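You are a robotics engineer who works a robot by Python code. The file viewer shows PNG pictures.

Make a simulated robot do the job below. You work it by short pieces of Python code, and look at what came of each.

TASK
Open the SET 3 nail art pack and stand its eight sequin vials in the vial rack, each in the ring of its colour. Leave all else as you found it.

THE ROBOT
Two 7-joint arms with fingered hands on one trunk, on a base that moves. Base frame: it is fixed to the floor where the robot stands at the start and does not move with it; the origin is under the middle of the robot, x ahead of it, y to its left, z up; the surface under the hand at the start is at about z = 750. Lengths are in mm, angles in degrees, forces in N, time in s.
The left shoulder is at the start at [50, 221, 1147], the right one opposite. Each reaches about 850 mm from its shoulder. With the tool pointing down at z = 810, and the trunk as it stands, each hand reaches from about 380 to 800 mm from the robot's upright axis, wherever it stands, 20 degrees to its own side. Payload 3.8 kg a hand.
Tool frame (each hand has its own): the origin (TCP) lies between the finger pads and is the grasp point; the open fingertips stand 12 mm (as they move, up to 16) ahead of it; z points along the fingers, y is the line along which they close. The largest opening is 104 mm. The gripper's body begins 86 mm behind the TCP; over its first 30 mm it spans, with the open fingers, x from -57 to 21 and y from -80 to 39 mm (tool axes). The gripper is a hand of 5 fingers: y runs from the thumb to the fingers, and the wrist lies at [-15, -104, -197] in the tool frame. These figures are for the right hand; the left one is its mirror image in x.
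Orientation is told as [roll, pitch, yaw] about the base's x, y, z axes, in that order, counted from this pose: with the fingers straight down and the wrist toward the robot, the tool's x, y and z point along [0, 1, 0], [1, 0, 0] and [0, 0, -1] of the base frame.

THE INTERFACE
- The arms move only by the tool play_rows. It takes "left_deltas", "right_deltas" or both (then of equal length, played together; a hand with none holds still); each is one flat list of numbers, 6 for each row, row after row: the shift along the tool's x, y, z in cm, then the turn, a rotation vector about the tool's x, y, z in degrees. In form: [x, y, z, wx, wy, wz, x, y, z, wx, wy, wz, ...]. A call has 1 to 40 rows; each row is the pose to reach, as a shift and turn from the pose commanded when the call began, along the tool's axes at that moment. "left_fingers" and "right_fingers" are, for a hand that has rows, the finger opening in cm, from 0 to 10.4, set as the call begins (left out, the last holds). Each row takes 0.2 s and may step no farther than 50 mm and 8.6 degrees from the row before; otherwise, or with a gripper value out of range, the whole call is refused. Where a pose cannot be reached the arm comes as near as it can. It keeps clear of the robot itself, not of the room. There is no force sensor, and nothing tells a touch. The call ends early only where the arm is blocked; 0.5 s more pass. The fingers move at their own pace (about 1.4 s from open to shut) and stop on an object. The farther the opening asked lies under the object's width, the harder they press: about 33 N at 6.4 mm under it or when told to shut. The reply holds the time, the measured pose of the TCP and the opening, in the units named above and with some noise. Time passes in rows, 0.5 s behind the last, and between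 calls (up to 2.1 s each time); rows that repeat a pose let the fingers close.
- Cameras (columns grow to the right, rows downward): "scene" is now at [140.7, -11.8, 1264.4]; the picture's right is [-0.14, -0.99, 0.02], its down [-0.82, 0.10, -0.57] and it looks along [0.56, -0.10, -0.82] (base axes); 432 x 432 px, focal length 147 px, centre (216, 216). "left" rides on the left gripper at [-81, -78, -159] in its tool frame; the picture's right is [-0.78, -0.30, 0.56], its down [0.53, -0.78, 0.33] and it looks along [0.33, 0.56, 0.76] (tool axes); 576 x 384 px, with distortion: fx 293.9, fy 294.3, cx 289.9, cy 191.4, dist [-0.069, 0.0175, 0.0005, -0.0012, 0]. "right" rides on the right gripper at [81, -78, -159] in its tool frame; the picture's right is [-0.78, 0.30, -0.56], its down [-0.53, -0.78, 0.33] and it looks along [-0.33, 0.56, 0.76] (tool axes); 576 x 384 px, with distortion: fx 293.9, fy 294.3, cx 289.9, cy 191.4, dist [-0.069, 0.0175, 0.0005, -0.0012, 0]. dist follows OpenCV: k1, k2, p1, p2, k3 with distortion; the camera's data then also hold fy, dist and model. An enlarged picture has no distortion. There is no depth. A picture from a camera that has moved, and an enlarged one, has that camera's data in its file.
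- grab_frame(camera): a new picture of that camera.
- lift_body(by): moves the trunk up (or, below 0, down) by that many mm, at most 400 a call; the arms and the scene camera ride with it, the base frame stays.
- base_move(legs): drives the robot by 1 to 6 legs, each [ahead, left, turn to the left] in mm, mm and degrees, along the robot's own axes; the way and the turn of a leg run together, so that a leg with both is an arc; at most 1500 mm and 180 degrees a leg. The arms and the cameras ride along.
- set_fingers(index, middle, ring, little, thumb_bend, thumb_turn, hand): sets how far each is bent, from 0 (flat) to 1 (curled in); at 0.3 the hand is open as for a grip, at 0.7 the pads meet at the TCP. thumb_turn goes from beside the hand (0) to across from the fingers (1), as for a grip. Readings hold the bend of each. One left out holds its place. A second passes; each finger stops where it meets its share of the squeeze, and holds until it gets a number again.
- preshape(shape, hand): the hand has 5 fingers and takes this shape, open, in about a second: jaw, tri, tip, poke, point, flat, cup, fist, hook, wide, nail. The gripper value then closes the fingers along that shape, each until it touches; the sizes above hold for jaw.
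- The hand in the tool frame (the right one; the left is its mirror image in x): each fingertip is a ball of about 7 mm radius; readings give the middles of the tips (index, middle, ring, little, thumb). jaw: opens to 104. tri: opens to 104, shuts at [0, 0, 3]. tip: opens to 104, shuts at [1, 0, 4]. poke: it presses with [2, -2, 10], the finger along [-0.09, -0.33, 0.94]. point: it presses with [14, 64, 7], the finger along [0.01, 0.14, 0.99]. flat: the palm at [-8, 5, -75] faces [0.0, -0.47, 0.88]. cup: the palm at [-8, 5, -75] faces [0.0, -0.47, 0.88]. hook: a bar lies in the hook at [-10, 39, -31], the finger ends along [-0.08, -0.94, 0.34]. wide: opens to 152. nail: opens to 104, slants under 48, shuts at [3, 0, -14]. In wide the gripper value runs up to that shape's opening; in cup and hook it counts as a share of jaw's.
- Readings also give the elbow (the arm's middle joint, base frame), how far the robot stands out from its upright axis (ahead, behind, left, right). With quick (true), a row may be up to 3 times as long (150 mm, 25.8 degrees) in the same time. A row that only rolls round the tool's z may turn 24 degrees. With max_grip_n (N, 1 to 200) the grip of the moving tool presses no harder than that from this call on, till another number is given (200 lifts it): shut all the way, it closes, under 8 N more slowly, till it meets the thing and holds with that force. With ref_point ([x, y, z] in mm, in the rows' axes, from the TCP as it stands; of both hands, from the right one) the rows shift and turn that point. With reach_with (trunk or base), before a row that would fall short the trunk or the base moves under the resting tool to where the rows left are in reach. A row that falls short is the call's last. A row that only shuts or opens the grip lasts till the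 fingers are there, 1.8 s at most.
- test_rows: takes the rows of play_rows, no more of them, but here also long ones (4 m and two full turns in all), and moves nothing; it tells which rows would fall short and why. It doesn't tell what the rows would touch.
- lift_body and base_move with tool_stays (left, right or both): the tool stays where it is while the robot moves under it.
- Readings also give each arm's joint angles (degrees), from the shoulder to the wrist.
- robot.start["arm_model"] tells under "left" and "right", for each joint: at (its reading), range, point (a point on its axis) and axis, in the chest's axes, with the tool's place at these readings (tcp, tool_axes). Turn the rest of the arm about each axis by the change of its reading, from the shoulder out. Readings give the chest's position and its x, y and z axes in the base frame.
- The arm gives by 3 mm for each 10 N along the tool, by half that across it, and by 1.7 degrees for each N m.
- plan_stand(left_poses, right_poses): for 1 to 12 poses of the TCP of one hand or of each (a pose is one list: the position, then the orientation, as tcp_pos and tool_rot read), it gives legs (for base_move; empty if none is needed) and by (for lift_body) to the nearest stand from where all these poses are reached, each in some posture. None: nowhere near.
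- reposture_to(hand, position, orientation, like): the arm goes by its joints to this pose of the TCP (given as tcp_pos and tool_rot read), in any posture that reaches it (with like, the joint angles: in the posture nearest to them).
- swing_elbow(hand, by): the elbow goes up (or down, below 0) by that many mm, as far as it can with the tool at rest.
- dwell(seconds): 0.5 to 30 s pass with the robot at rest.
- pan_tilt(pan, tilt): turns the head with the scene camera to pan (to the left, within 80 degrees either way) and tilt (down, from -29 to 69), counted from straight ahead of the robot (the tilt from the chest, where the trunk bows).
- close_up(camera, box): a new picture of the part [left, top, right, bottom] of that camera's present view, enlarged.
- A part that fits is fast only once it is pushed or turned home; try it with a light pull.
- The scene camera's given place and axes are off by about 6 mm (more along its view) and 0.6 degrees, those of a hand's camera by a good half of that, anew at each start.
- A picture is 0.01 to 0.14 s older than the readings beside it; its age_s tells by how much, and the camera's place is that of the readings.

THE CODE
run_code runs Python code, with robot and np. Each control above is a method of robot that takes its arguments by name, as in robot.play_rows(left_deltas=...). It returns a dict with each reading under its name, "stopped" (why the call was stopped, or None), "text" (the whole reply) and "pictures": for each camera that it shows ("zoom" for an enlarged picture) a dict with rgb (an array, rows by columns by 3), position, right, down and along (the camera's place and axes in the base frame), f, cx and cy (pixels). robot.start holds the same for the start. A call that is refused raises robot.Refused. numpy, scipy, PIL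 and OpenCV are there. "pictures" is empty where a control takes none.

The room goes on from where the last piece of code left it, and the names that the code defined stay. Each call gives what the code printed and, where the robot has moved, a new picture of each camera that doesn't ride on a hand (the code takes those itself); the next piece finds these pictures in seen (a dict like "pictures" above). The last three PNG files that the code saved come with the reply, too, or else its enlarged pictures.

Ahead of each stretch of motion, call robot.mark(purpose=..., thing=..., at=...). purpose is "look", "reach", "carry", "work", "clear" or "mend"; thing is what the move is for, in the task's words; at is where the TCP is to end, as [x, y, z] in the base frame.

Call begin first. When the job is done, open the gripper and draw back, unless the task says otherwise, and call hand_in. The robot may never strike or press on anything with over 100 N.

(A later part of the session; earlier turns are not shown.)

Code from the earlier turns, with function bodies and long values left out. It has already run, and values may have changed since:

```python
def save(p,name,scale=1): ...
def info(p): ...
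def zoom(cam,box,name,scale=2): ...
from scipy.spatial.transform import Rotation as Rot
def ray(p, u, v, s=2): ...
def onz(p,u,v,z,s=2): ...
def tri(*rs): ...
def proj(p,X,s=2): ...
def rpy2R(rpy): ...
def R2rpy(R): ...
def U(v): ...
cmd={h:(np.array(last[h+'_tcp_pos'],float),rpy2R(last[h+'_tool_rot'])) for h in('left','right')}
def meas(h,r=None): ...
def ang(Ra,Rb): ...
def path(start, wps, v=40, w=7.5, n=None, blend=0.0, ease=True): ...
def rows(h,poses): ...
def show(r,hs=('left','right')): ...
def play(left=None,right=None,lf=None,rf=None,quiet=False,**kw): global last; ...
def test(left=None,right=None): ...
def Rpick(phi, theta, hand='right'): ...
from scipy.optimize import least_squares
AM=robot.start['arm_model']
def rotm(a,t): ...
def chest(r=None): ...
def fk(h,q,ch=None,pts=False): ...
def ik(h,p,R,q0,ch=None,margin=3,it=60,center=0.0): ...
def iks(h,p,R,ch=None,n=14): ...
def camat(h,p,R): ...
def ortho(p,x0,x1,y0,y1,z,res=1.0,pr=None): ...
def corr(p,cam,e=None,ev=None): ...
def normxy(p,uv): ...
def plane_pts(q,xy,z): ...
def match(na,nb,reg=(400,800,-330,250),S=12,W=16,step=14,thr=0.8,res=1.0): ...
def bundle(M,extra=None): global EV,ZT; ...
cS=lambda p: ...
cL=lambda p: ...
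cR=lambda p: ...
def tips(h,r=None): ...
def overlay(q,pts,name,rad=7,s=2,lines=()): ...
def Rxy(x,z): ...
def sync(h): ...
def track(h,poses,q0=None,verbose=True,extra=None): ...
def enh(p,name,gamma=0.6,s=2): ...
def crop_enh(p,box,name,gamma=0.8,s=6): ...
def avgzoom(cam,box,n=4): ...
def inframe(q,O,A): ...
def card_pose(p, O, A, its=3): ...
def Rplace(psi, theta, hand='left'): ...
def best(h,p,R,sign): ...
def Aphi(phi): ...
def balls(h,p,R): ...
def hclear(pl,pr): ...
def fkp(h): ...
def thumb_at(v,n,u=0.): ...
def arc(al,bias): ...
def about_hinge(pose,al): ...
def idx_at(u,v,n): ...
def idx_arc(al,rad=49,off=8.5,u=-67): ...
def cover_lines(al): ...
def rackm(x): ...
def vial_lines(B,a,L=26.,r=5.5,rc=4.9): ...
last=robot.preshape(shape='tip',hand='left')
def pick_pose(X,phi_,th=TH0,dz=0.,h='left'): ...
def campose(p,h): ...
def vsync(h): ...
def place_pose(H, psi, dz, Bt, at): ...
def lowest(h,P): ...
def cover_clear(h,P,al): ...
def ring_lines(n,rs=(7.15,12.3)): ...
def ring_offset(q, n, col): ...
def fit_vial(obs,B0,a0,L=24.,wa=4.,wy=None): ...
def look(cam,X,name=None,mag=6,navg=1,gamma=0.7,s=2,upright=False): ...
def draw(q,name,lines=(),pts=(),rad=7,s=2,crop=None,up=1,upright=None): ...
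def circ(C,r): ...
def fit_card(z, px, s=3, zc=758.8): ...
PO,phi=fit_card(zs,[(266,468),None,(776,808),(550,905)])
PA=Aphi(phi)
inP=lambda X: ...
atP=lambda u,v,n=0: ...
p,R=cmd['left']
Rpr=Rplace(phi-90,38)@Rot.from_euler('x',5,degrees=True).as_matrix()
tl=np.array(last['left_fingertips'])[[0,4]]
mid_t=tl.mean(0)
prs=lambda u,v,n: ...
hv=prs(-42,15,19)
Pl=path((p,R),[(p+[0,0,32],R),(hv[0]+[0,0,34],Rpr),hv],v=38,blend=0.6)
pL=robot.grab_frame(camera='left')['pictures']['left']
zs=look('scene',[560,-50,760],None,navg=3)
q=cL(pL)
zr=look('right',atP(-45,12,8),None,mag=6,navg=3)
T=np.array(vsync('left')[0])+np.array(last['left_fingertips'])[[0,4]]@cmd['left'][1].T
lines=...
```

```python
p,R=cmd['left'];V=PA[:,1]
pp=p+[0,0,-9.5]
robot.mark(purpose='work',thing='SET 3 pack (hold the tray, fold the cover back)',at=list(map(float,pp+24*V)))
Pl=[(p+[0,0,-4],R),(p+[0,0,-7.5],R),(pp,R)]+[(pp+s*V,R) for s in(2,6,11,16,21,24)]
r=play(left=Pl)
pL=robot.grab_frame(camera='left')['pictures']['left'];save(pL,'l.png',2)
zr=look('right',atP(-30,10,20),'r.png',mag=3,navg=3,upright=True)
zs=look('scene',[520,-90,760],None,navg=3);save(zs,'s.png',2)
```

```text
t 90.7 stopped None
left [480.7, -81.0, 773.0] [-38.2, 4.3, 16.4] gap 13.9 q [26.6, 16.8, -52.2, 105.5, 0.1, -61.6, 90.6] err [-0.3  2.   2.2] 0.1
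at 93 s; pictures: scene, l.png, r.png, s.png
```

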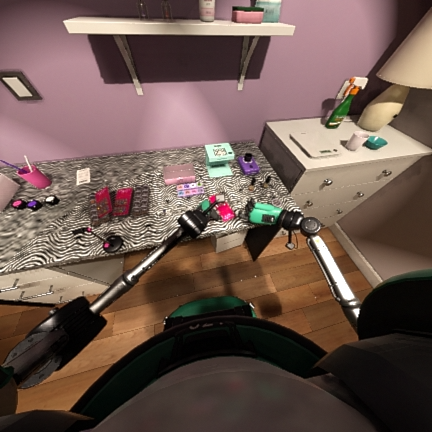

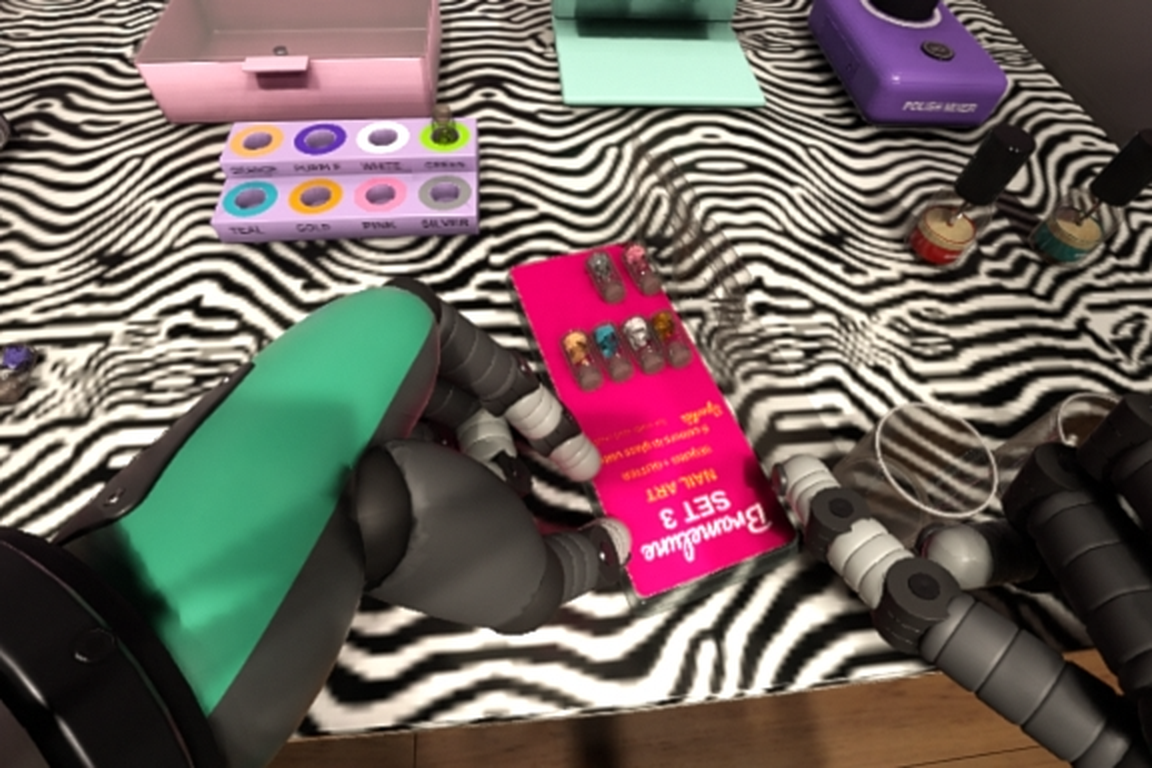

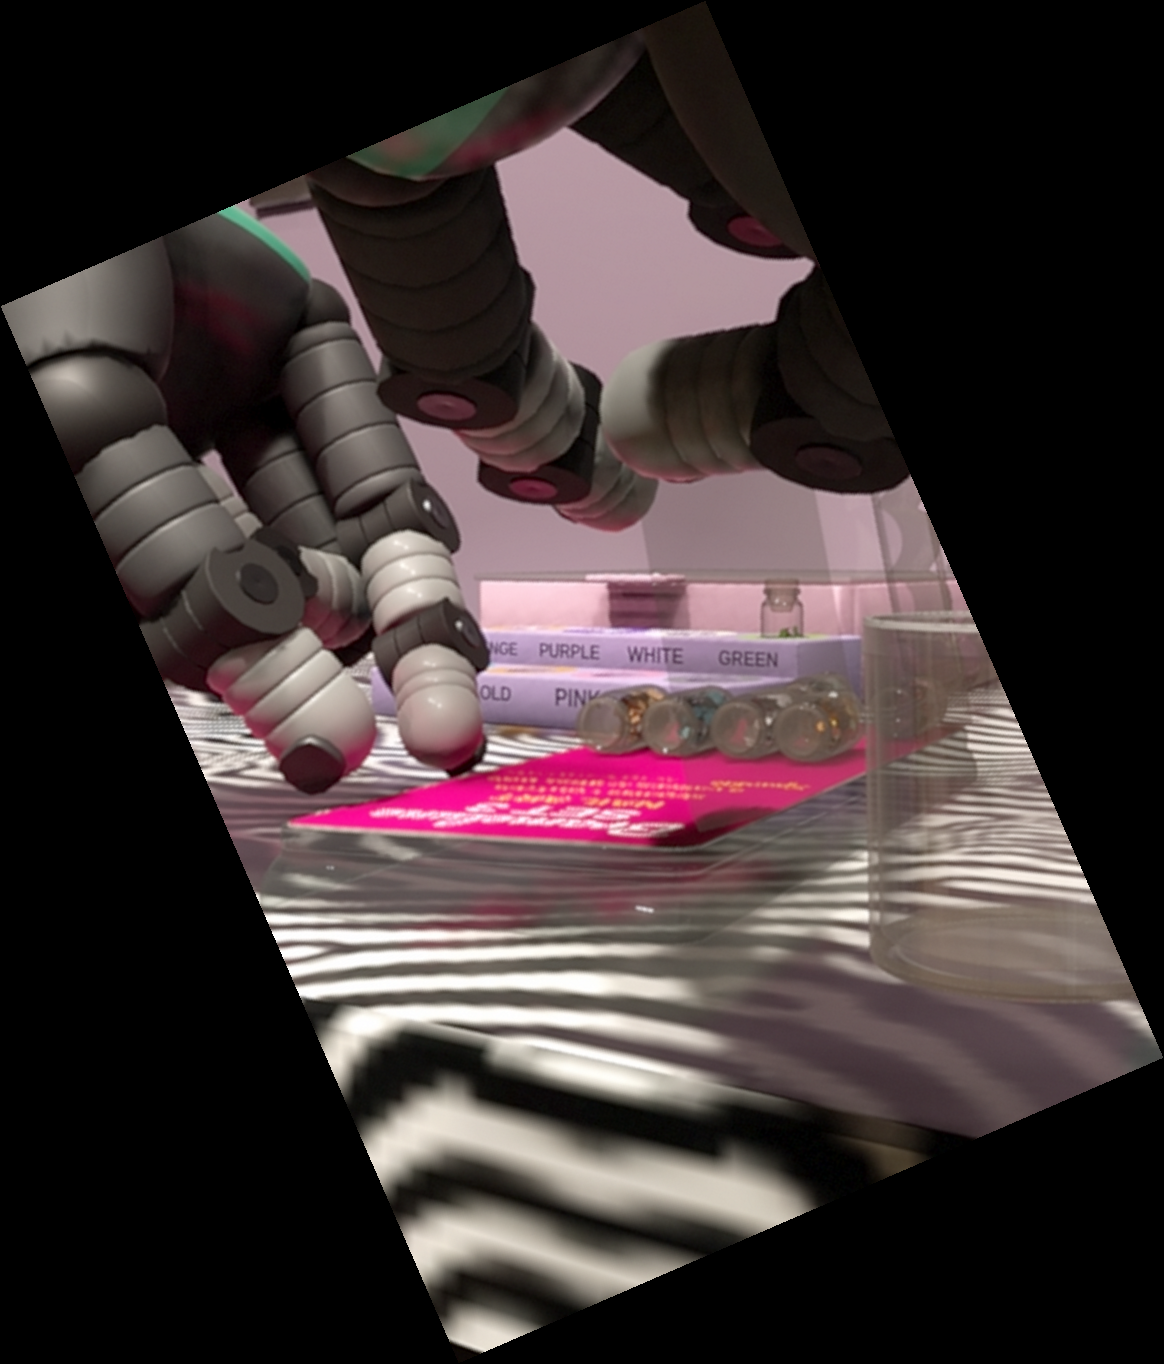

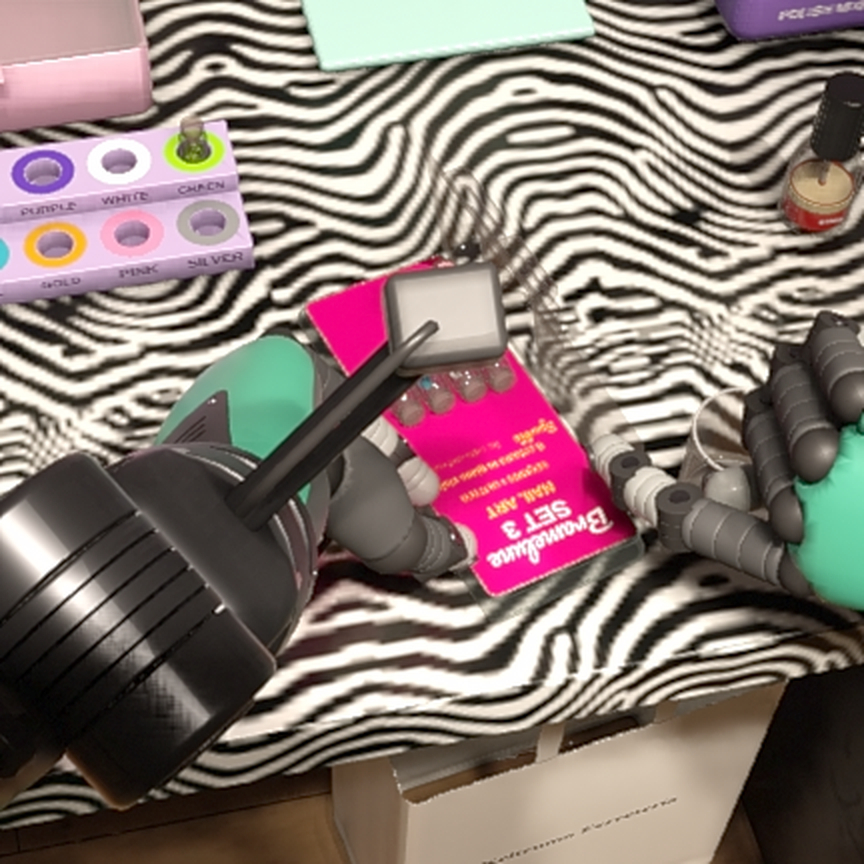

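```python
PO,phi=fit_card(cL(pL),[(509,268),None,(798,541),(637,599)],s=2);PA=Aphi(phi)
print('idx',inP(tips('right')).round(1)); print('left',inP(tips('left')).round(1))
zl=look('left',atP(-70,-26,30),'l.png',mag=4,navg=3)
zr=look('right',atP(-70,-26,28),'r.png',mag=4,navg=6,upright=True,gamma=0.55)
zl2=look('left',atP(50,-28,25),'l2.png',mag=4,navg=3)
```

```text
[ 530.3 -104.4   18.6] [-0.5 -0.4  0.6 -0.  -0.1  0.5]
idx [[ -65.8  -13.7   47.1]
 [-126.8  -70.4   90.1]
 [-126.8  -71.3  105.7]
 [-126.5  -73.3  117.7]
 [ -97.8  -37.4   54. ]]
left [[-25.1  34.9   9.4]
 [-39.4  73.7  45.4]
 [-42.1  92.6  43.3]
 [-43.  105.1  41.3]
 [-55.7  37.3  12.6]]
at 93 s; pictures: l.png, r.png, l2.png
```

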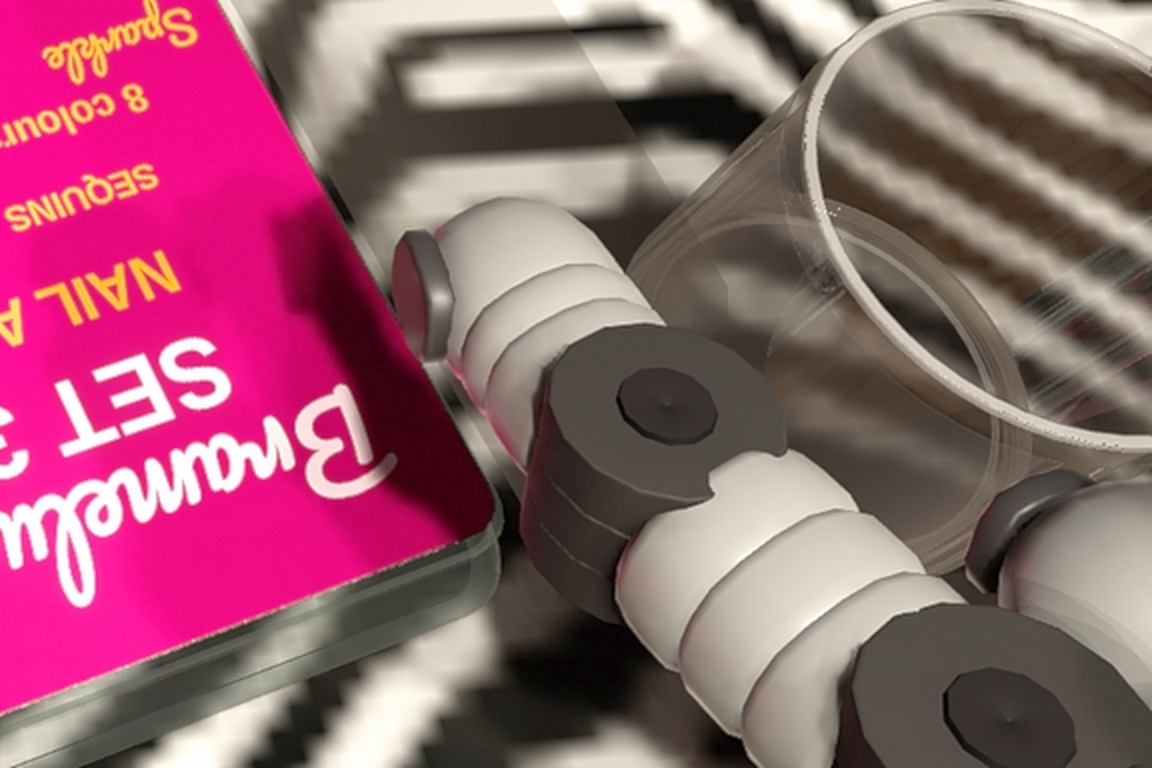

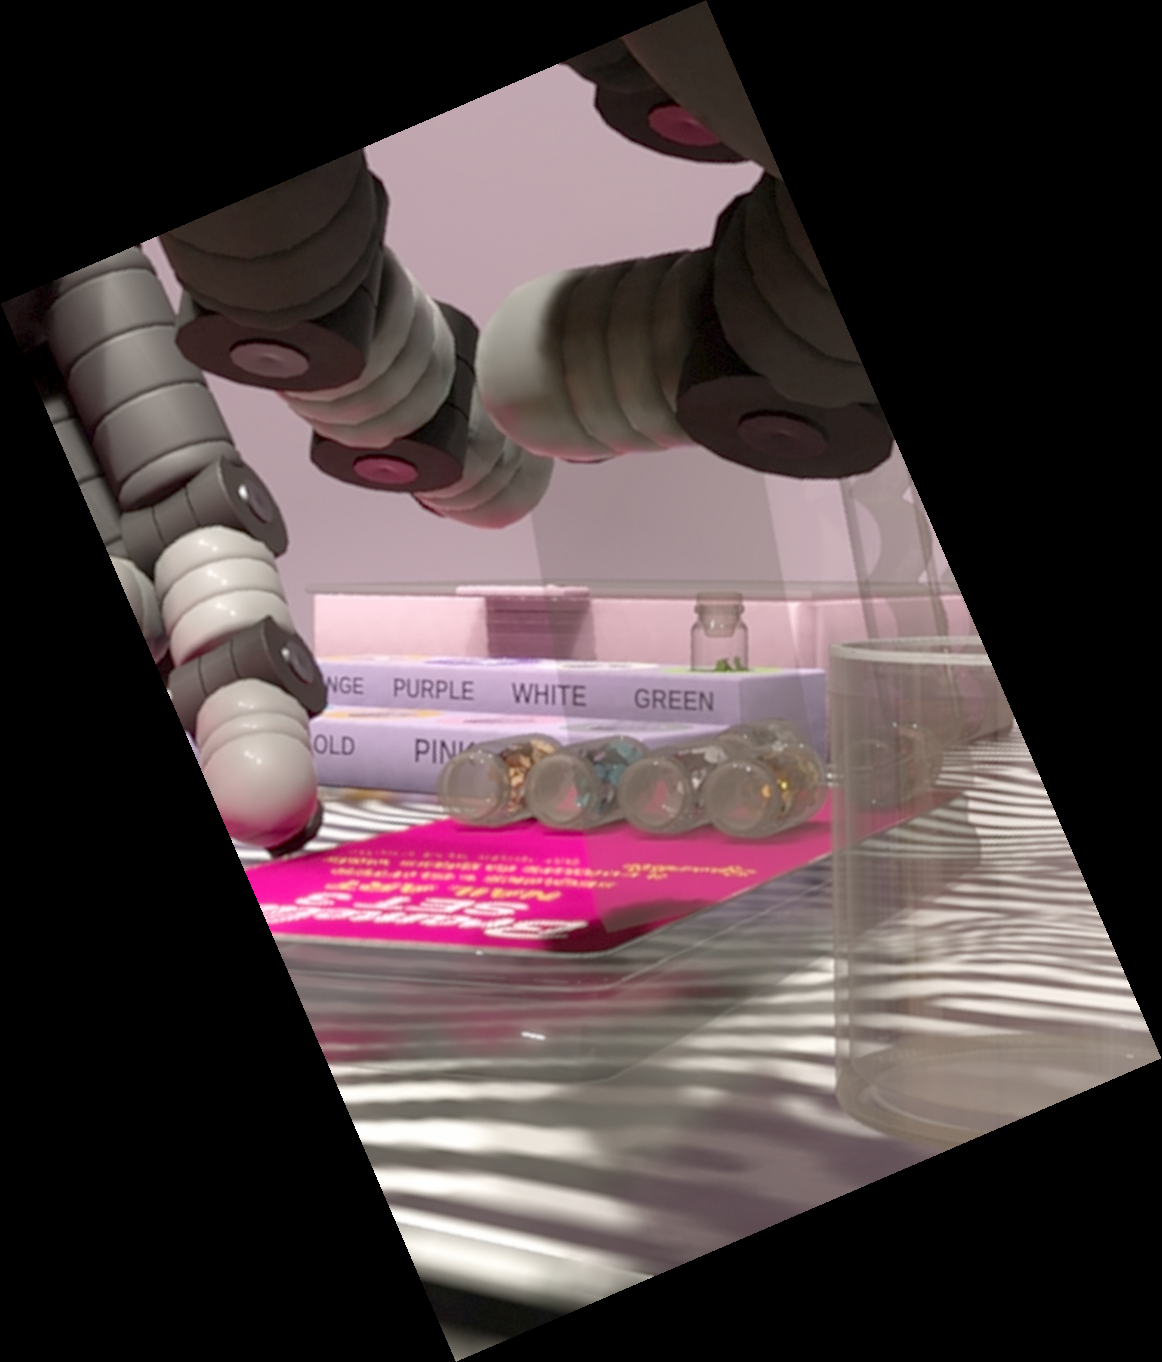

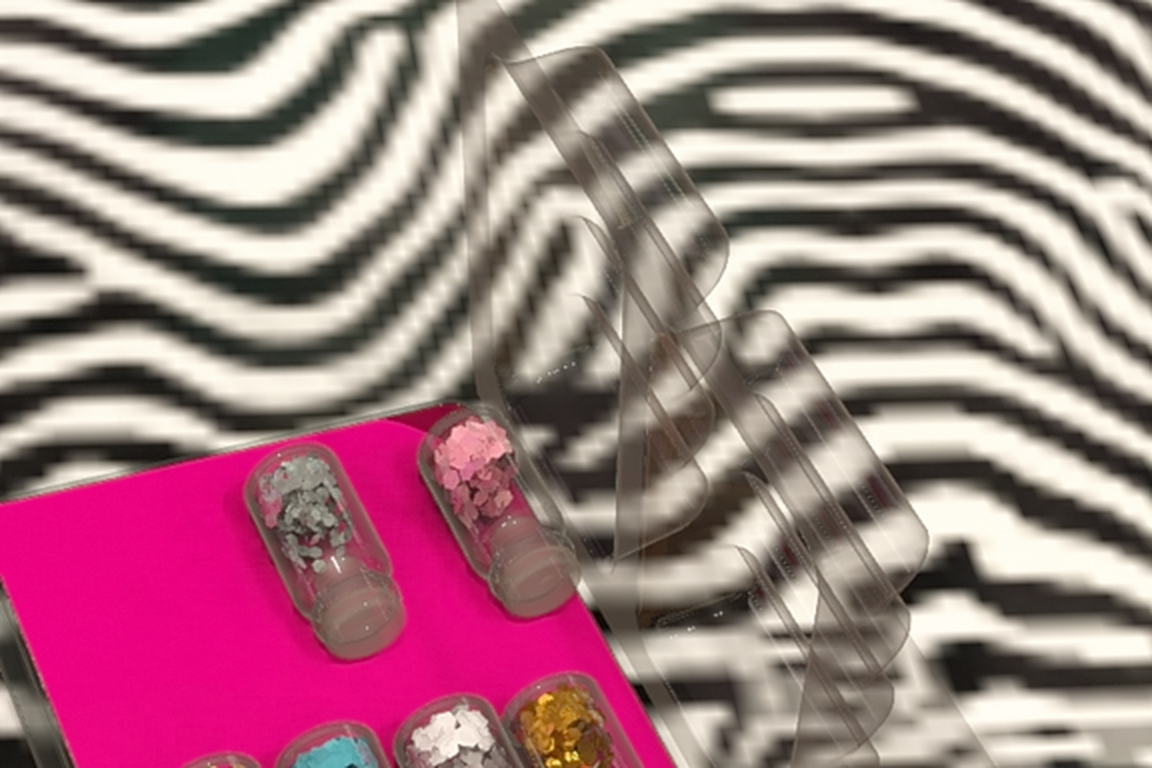

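```python
p,R=cmd['right'];V=PA[:,1]
robot.mark(purpose='work',thing='SET 3 pack (fold the cover back)',at=list(map(float,p-13*V)))
r=play(right=[(p-s*V,R) for s in(2,4.5,7,9.5,11.5,13)])
pL=robot.grab_frame(camera='left')['pictures']['left'];save(pL,'l.png',2)
zr=look('right',atP(-70,-26,28),'r.png',mag=4,navg=4,upright=True,gamma=0.55)
```

```text
t 94.5 stopped None
right [486.4, -211.9, 822.6] [-70.3, 0.2, 95.4] gap 96.0 q [-11.6, 22.9, 8.3, 116.4, -95.8, 46.8, 39.3] err [0.1 1.1 1.3] 0.1
at 95 s; pictures: scene, l.png, r.png
```

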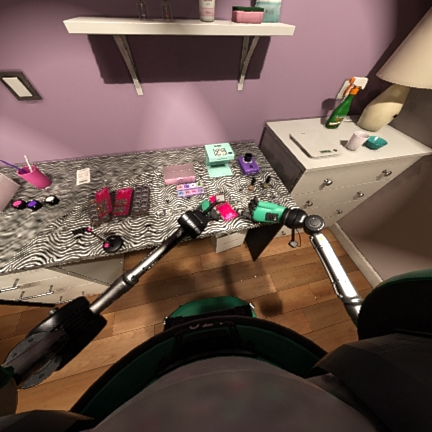

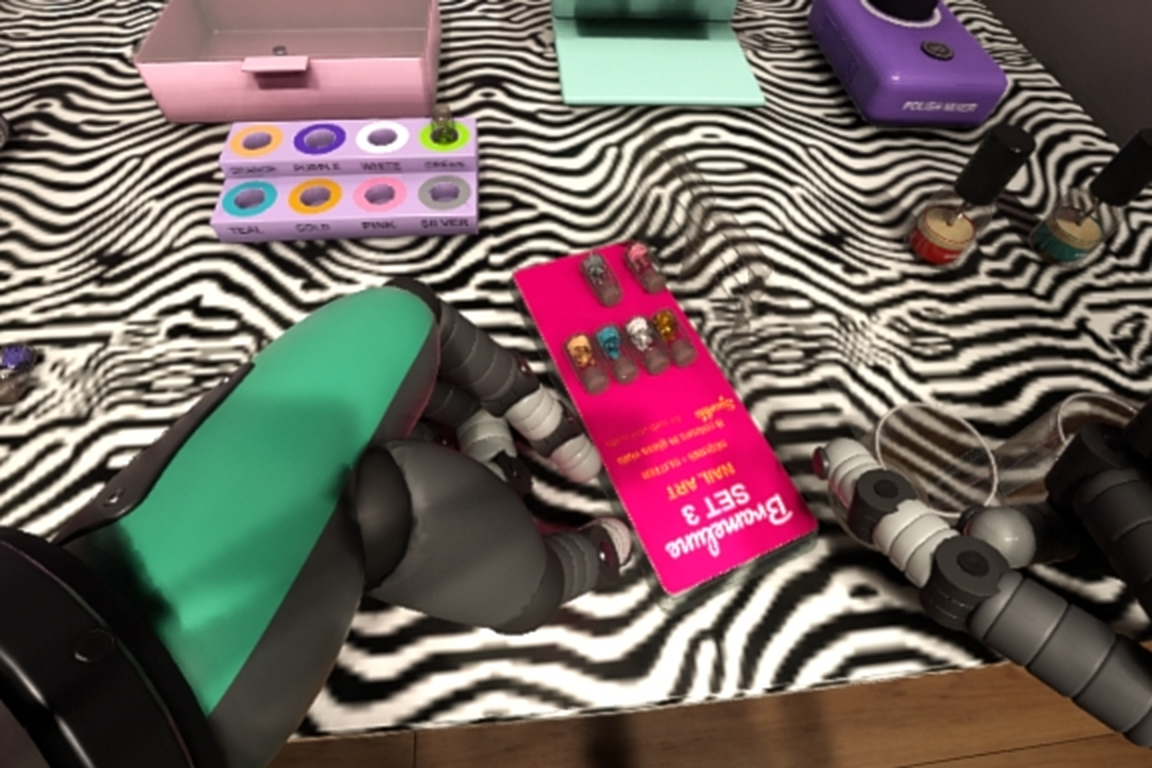

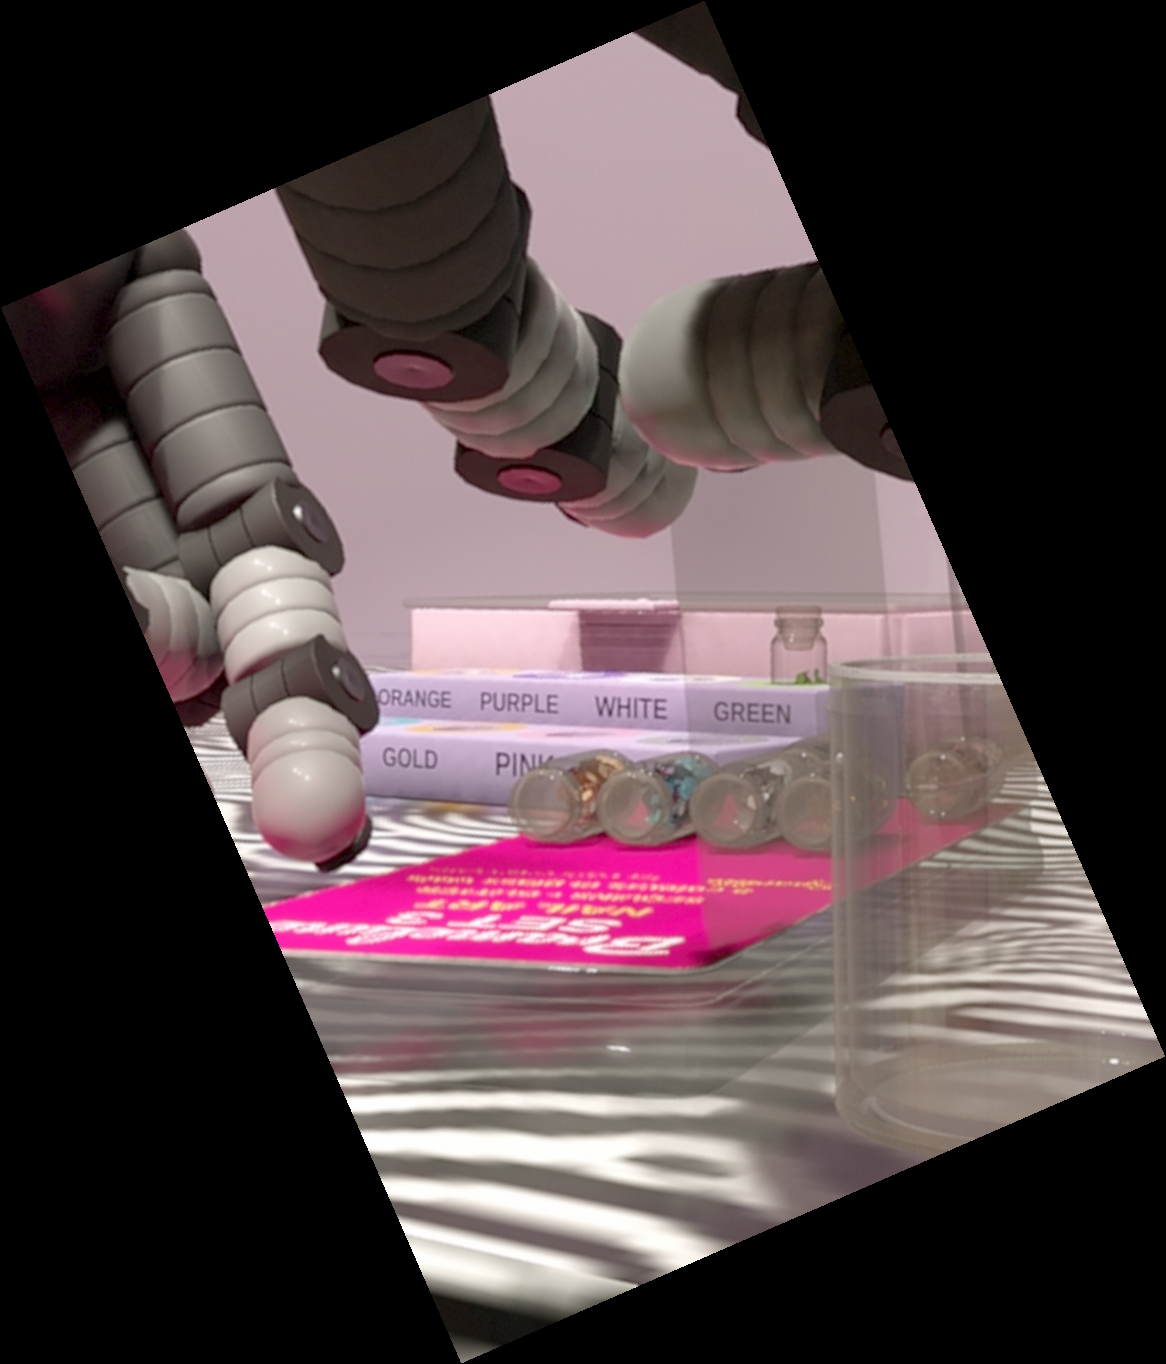

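```python
PO,phi=fit_card(cL(pL),[(512,272),None,(820,528),(670,596)],s=2);PA=Aphi(phi)
vsync('left');p,R=cmd['left'];tl=np.array(last['left_fingertips'])[[0,4]];print(inP(p+tl@R.T).round(1))
mid_t=tl.mean(0)
prs=lambda u,v,n:(atP(u,v,n)-R@mid_t,R)
tg=prs(-40,10,5.5)
Pl=path((p,R),[(p+[0,0,6],R),(tg[0]+[0,0,11],R),tg],v=12,blend=0.5)
robot.mark(purpose='mend',thing='SET 3 pack (hold its tray)',at=list(map(float,tg[0])))
r=play(left=Pl)
c=cmd['left'];pc=campose(robot.grab_frame(camera='left')['pictures']['left'],'left')[0];print('vis err',(pc+R@np.array([0.6,-0.1,-0.7])-c[0]).round(1),r['left_fingertips'])
pL=robot.grab_frame(camera='left')['pictures']['left'];save(pL,'l.png',2)
zr=look('right',atP(-50,-10,20),'r.png',mag=4,navg=4,upright=True,gamma=0.55)
```

```text
[ 531.4 -109.9   22.3] [-0.6 -0.5  0.7 -0.2 -0.1  0.7]
[[-23.5  42.4  10.9]
 [-53.4  46.1  13.4]]
t 96.2 stopped None
left [492.8, -111.8, 773.1] [-38.6, 3.8, 16.4] gap 14.7 q [29.6, 11.6, -54.1, 99.0, -1.8, -60.7, 91.8] err [1.7 2.1 6. ] 0.7
vis err [0.7 3.3 5.5] [[-1.4, 12.0, 2.7], [8.9, -3.5, -46.5], [25.1, -6.7, -56.2], [36.2, -8.0, -62.3], [0.4, -15.1, 3.2]]
at 98 s; pictures: scene, l.png, r.png
```

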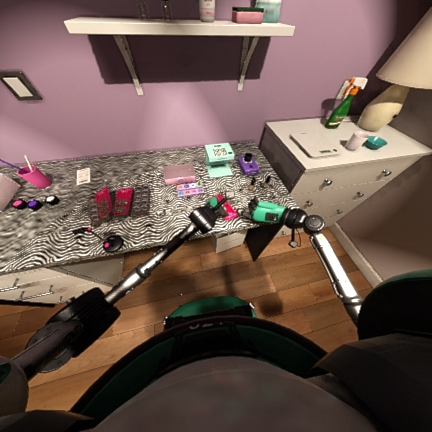

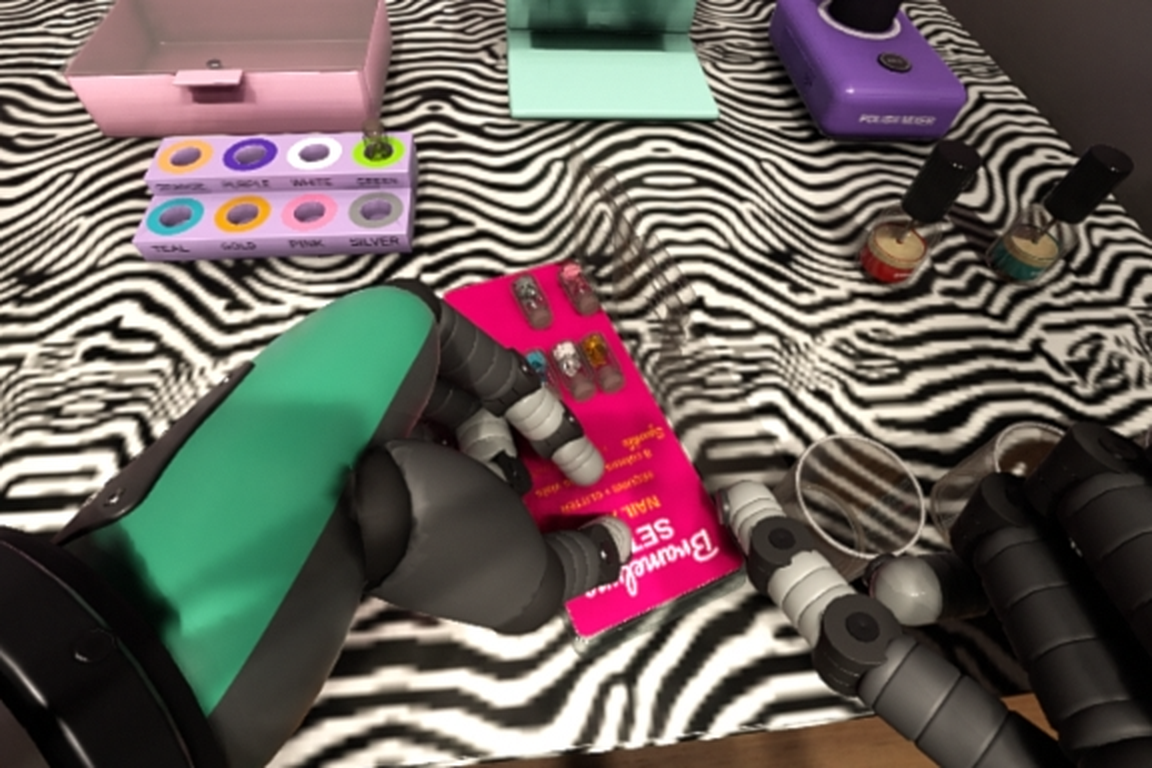

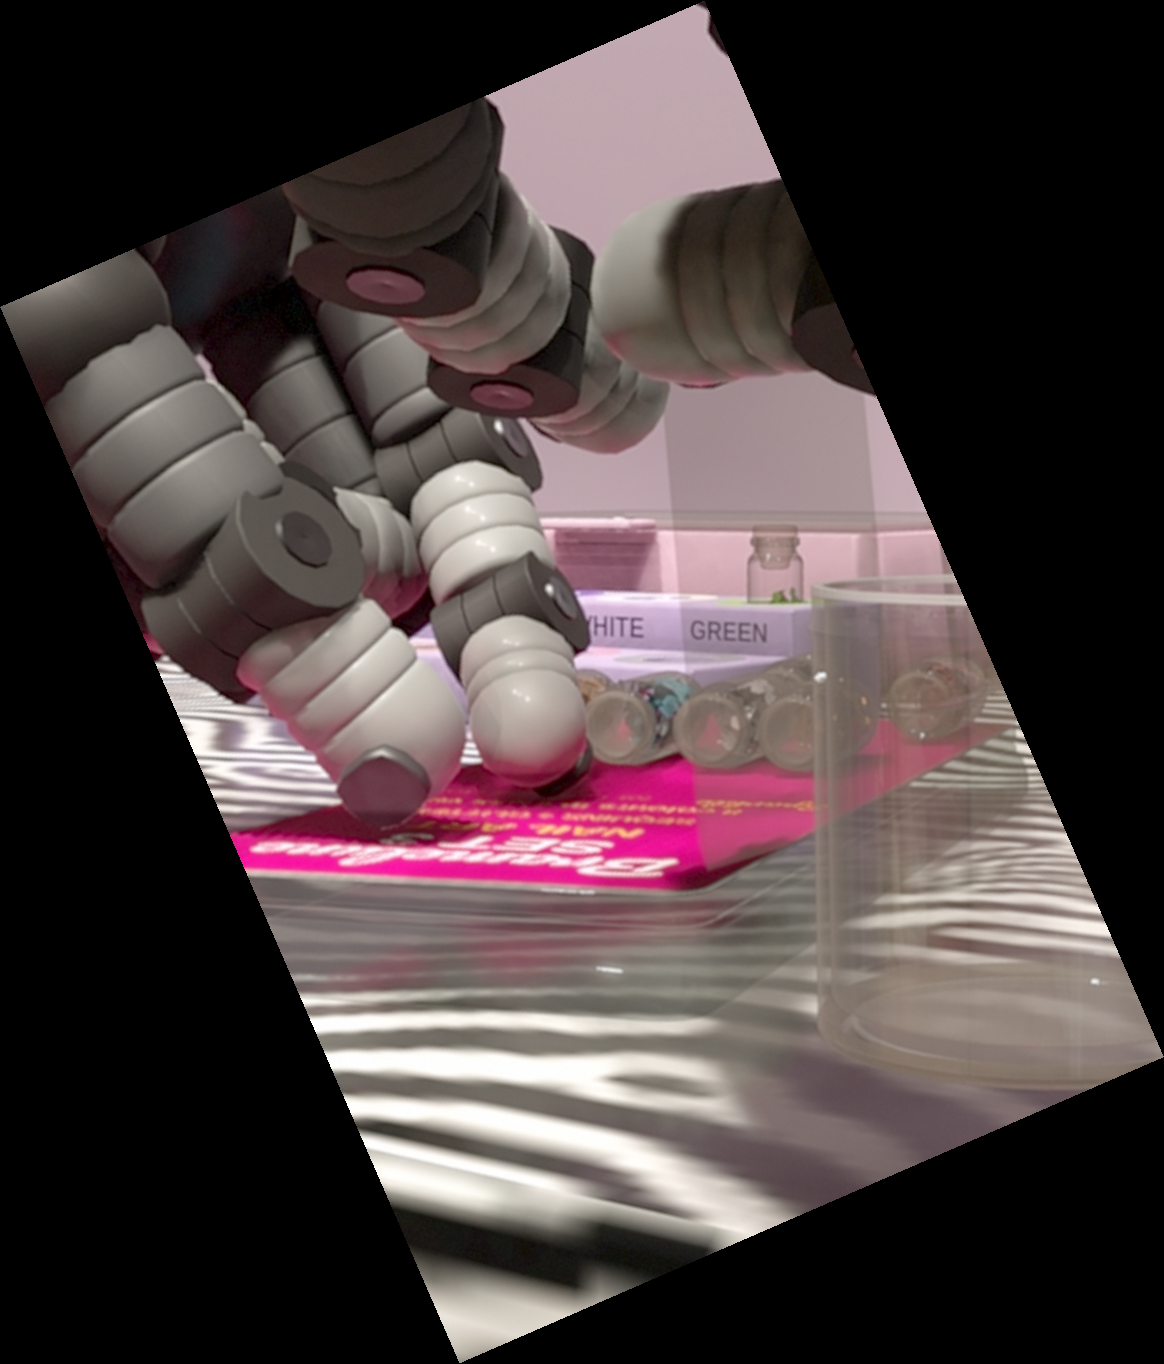

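```python
p,R=cmd['left'];V=PA[:,1]
robot.mark(purpose='work',thing='SET 3 pack (hold the tray, fold the cover back)',at=list(map(float,p+18*V)))
r=play(left=[(p+s*V+[0,0,1.],R) for s in(1.5,4,8,12,16,18)])
pL=robot.grab_frame(camera='left')['pictures']['left'];save(pL,'l.png',2)
zr=look('right',atP(-50,-5,20),'r.png',mag=4,navg=4,upright=True,gamma=0.55)
```

```text
t 99.4 stopped None
left [485.8, -97.3, 775.3] [-38.7, 3.7, 16.3] gap 12.7 q [28.1, 14.2, -53.4, 102.6, -1.2, -60.9, 91.3] err [ 1.5 -0.   7.2] 0.8
at 101 s; pictures: scene, l.png, r.png
```

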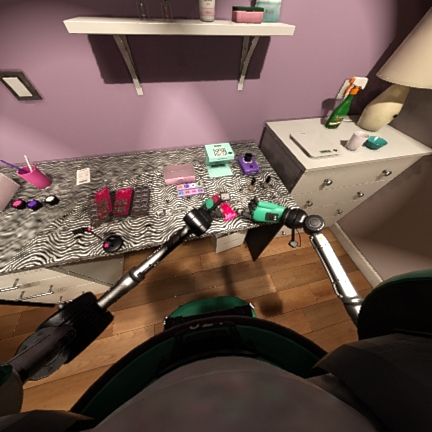

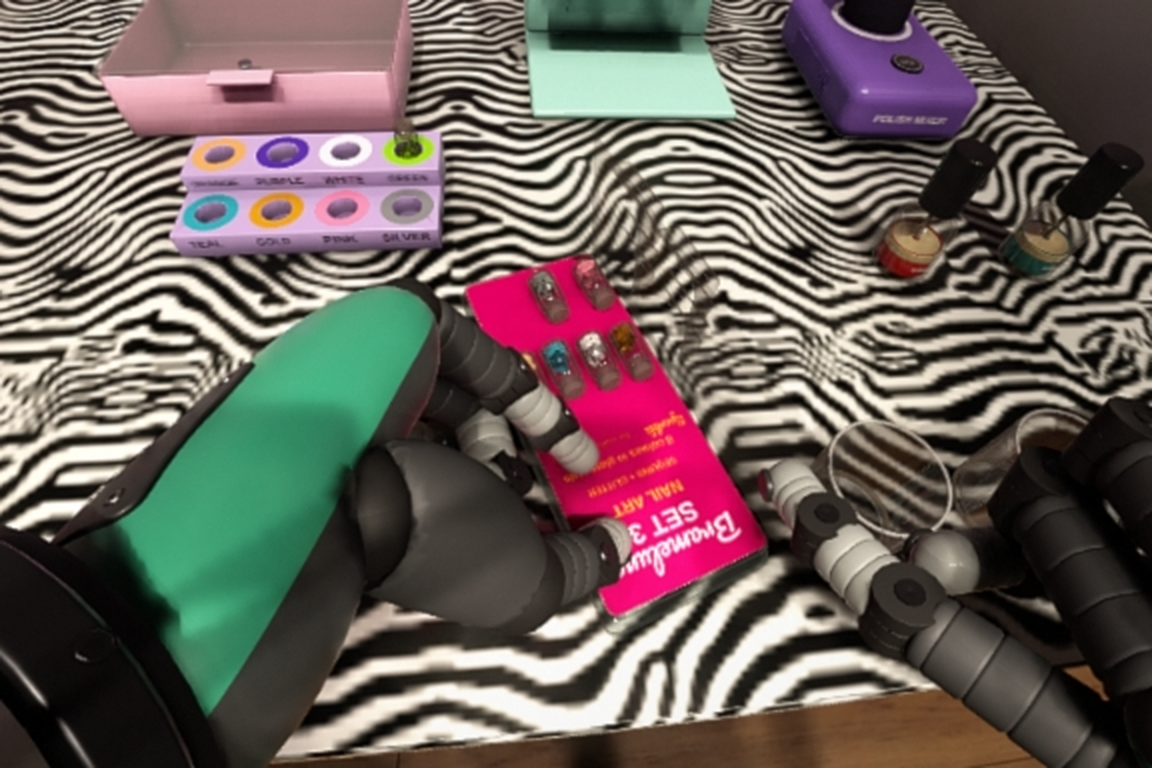

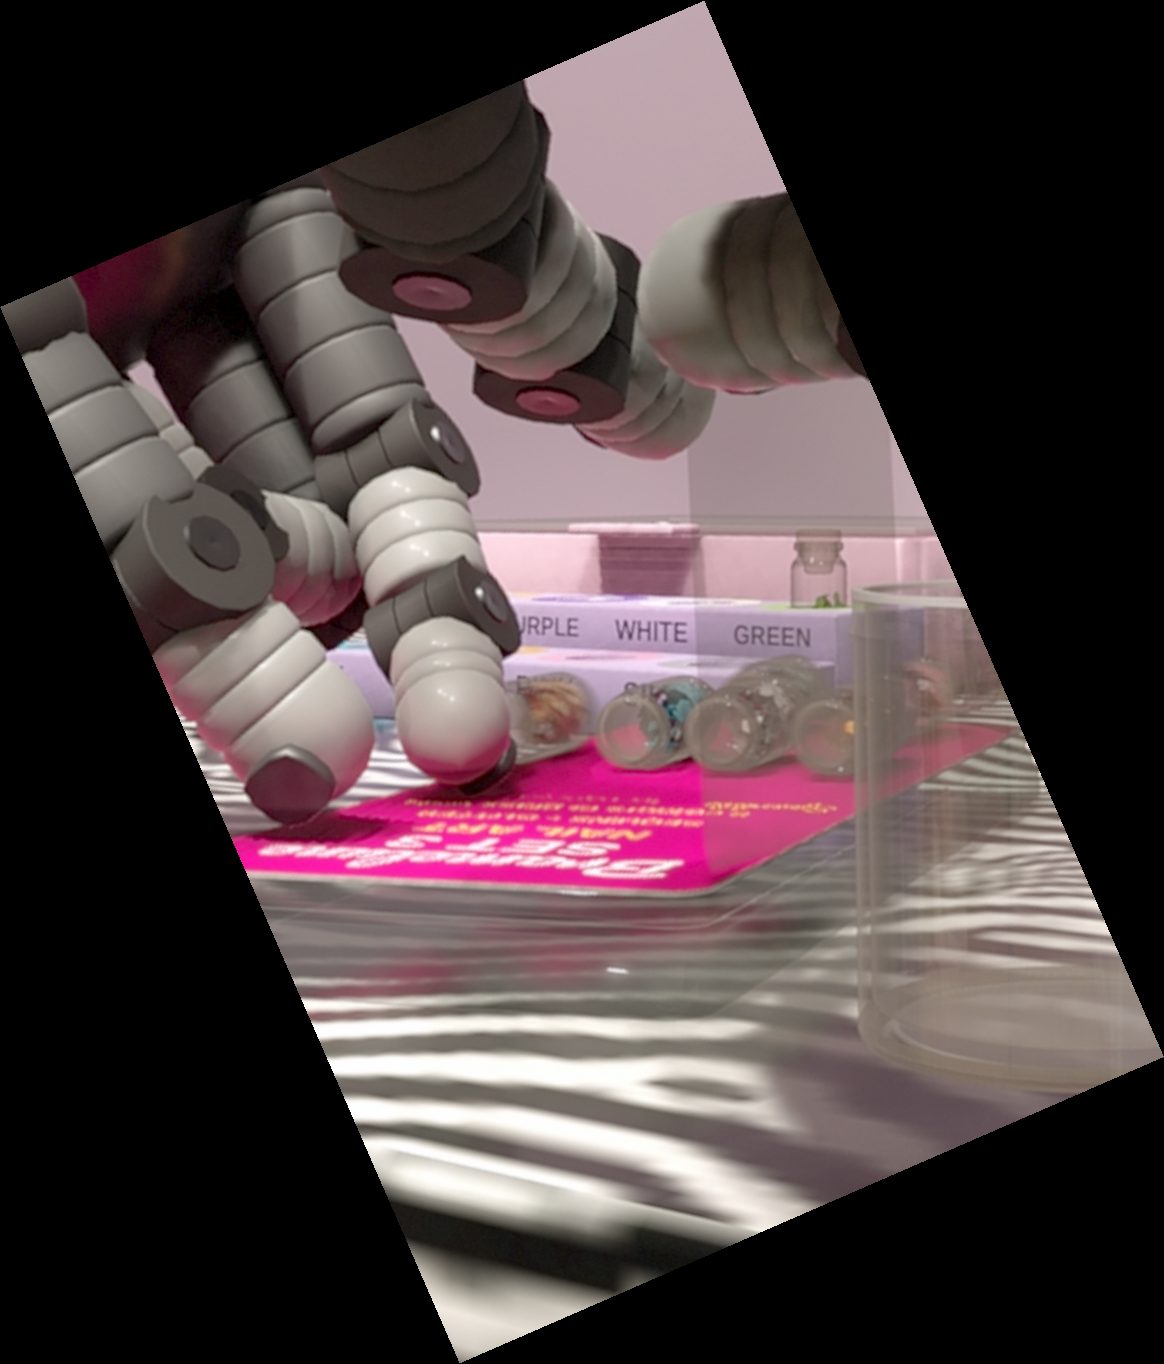

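```python
pL=robot.grab_frame(camera='left')['pictures']['left']
zl=look('left',atP(25,12,5),'l.png',mag=3,navg=2)
zr=look('right',atP(-20,15,10),'r.png',mag=4,navg=3,upright=True,gamma=0.55)
zs=look('scene',[560,-50,760],None,navg=3);save(zs,'s.png',2)
```

```text
at 106 s; pictures: l.png, r.png, s.png
```

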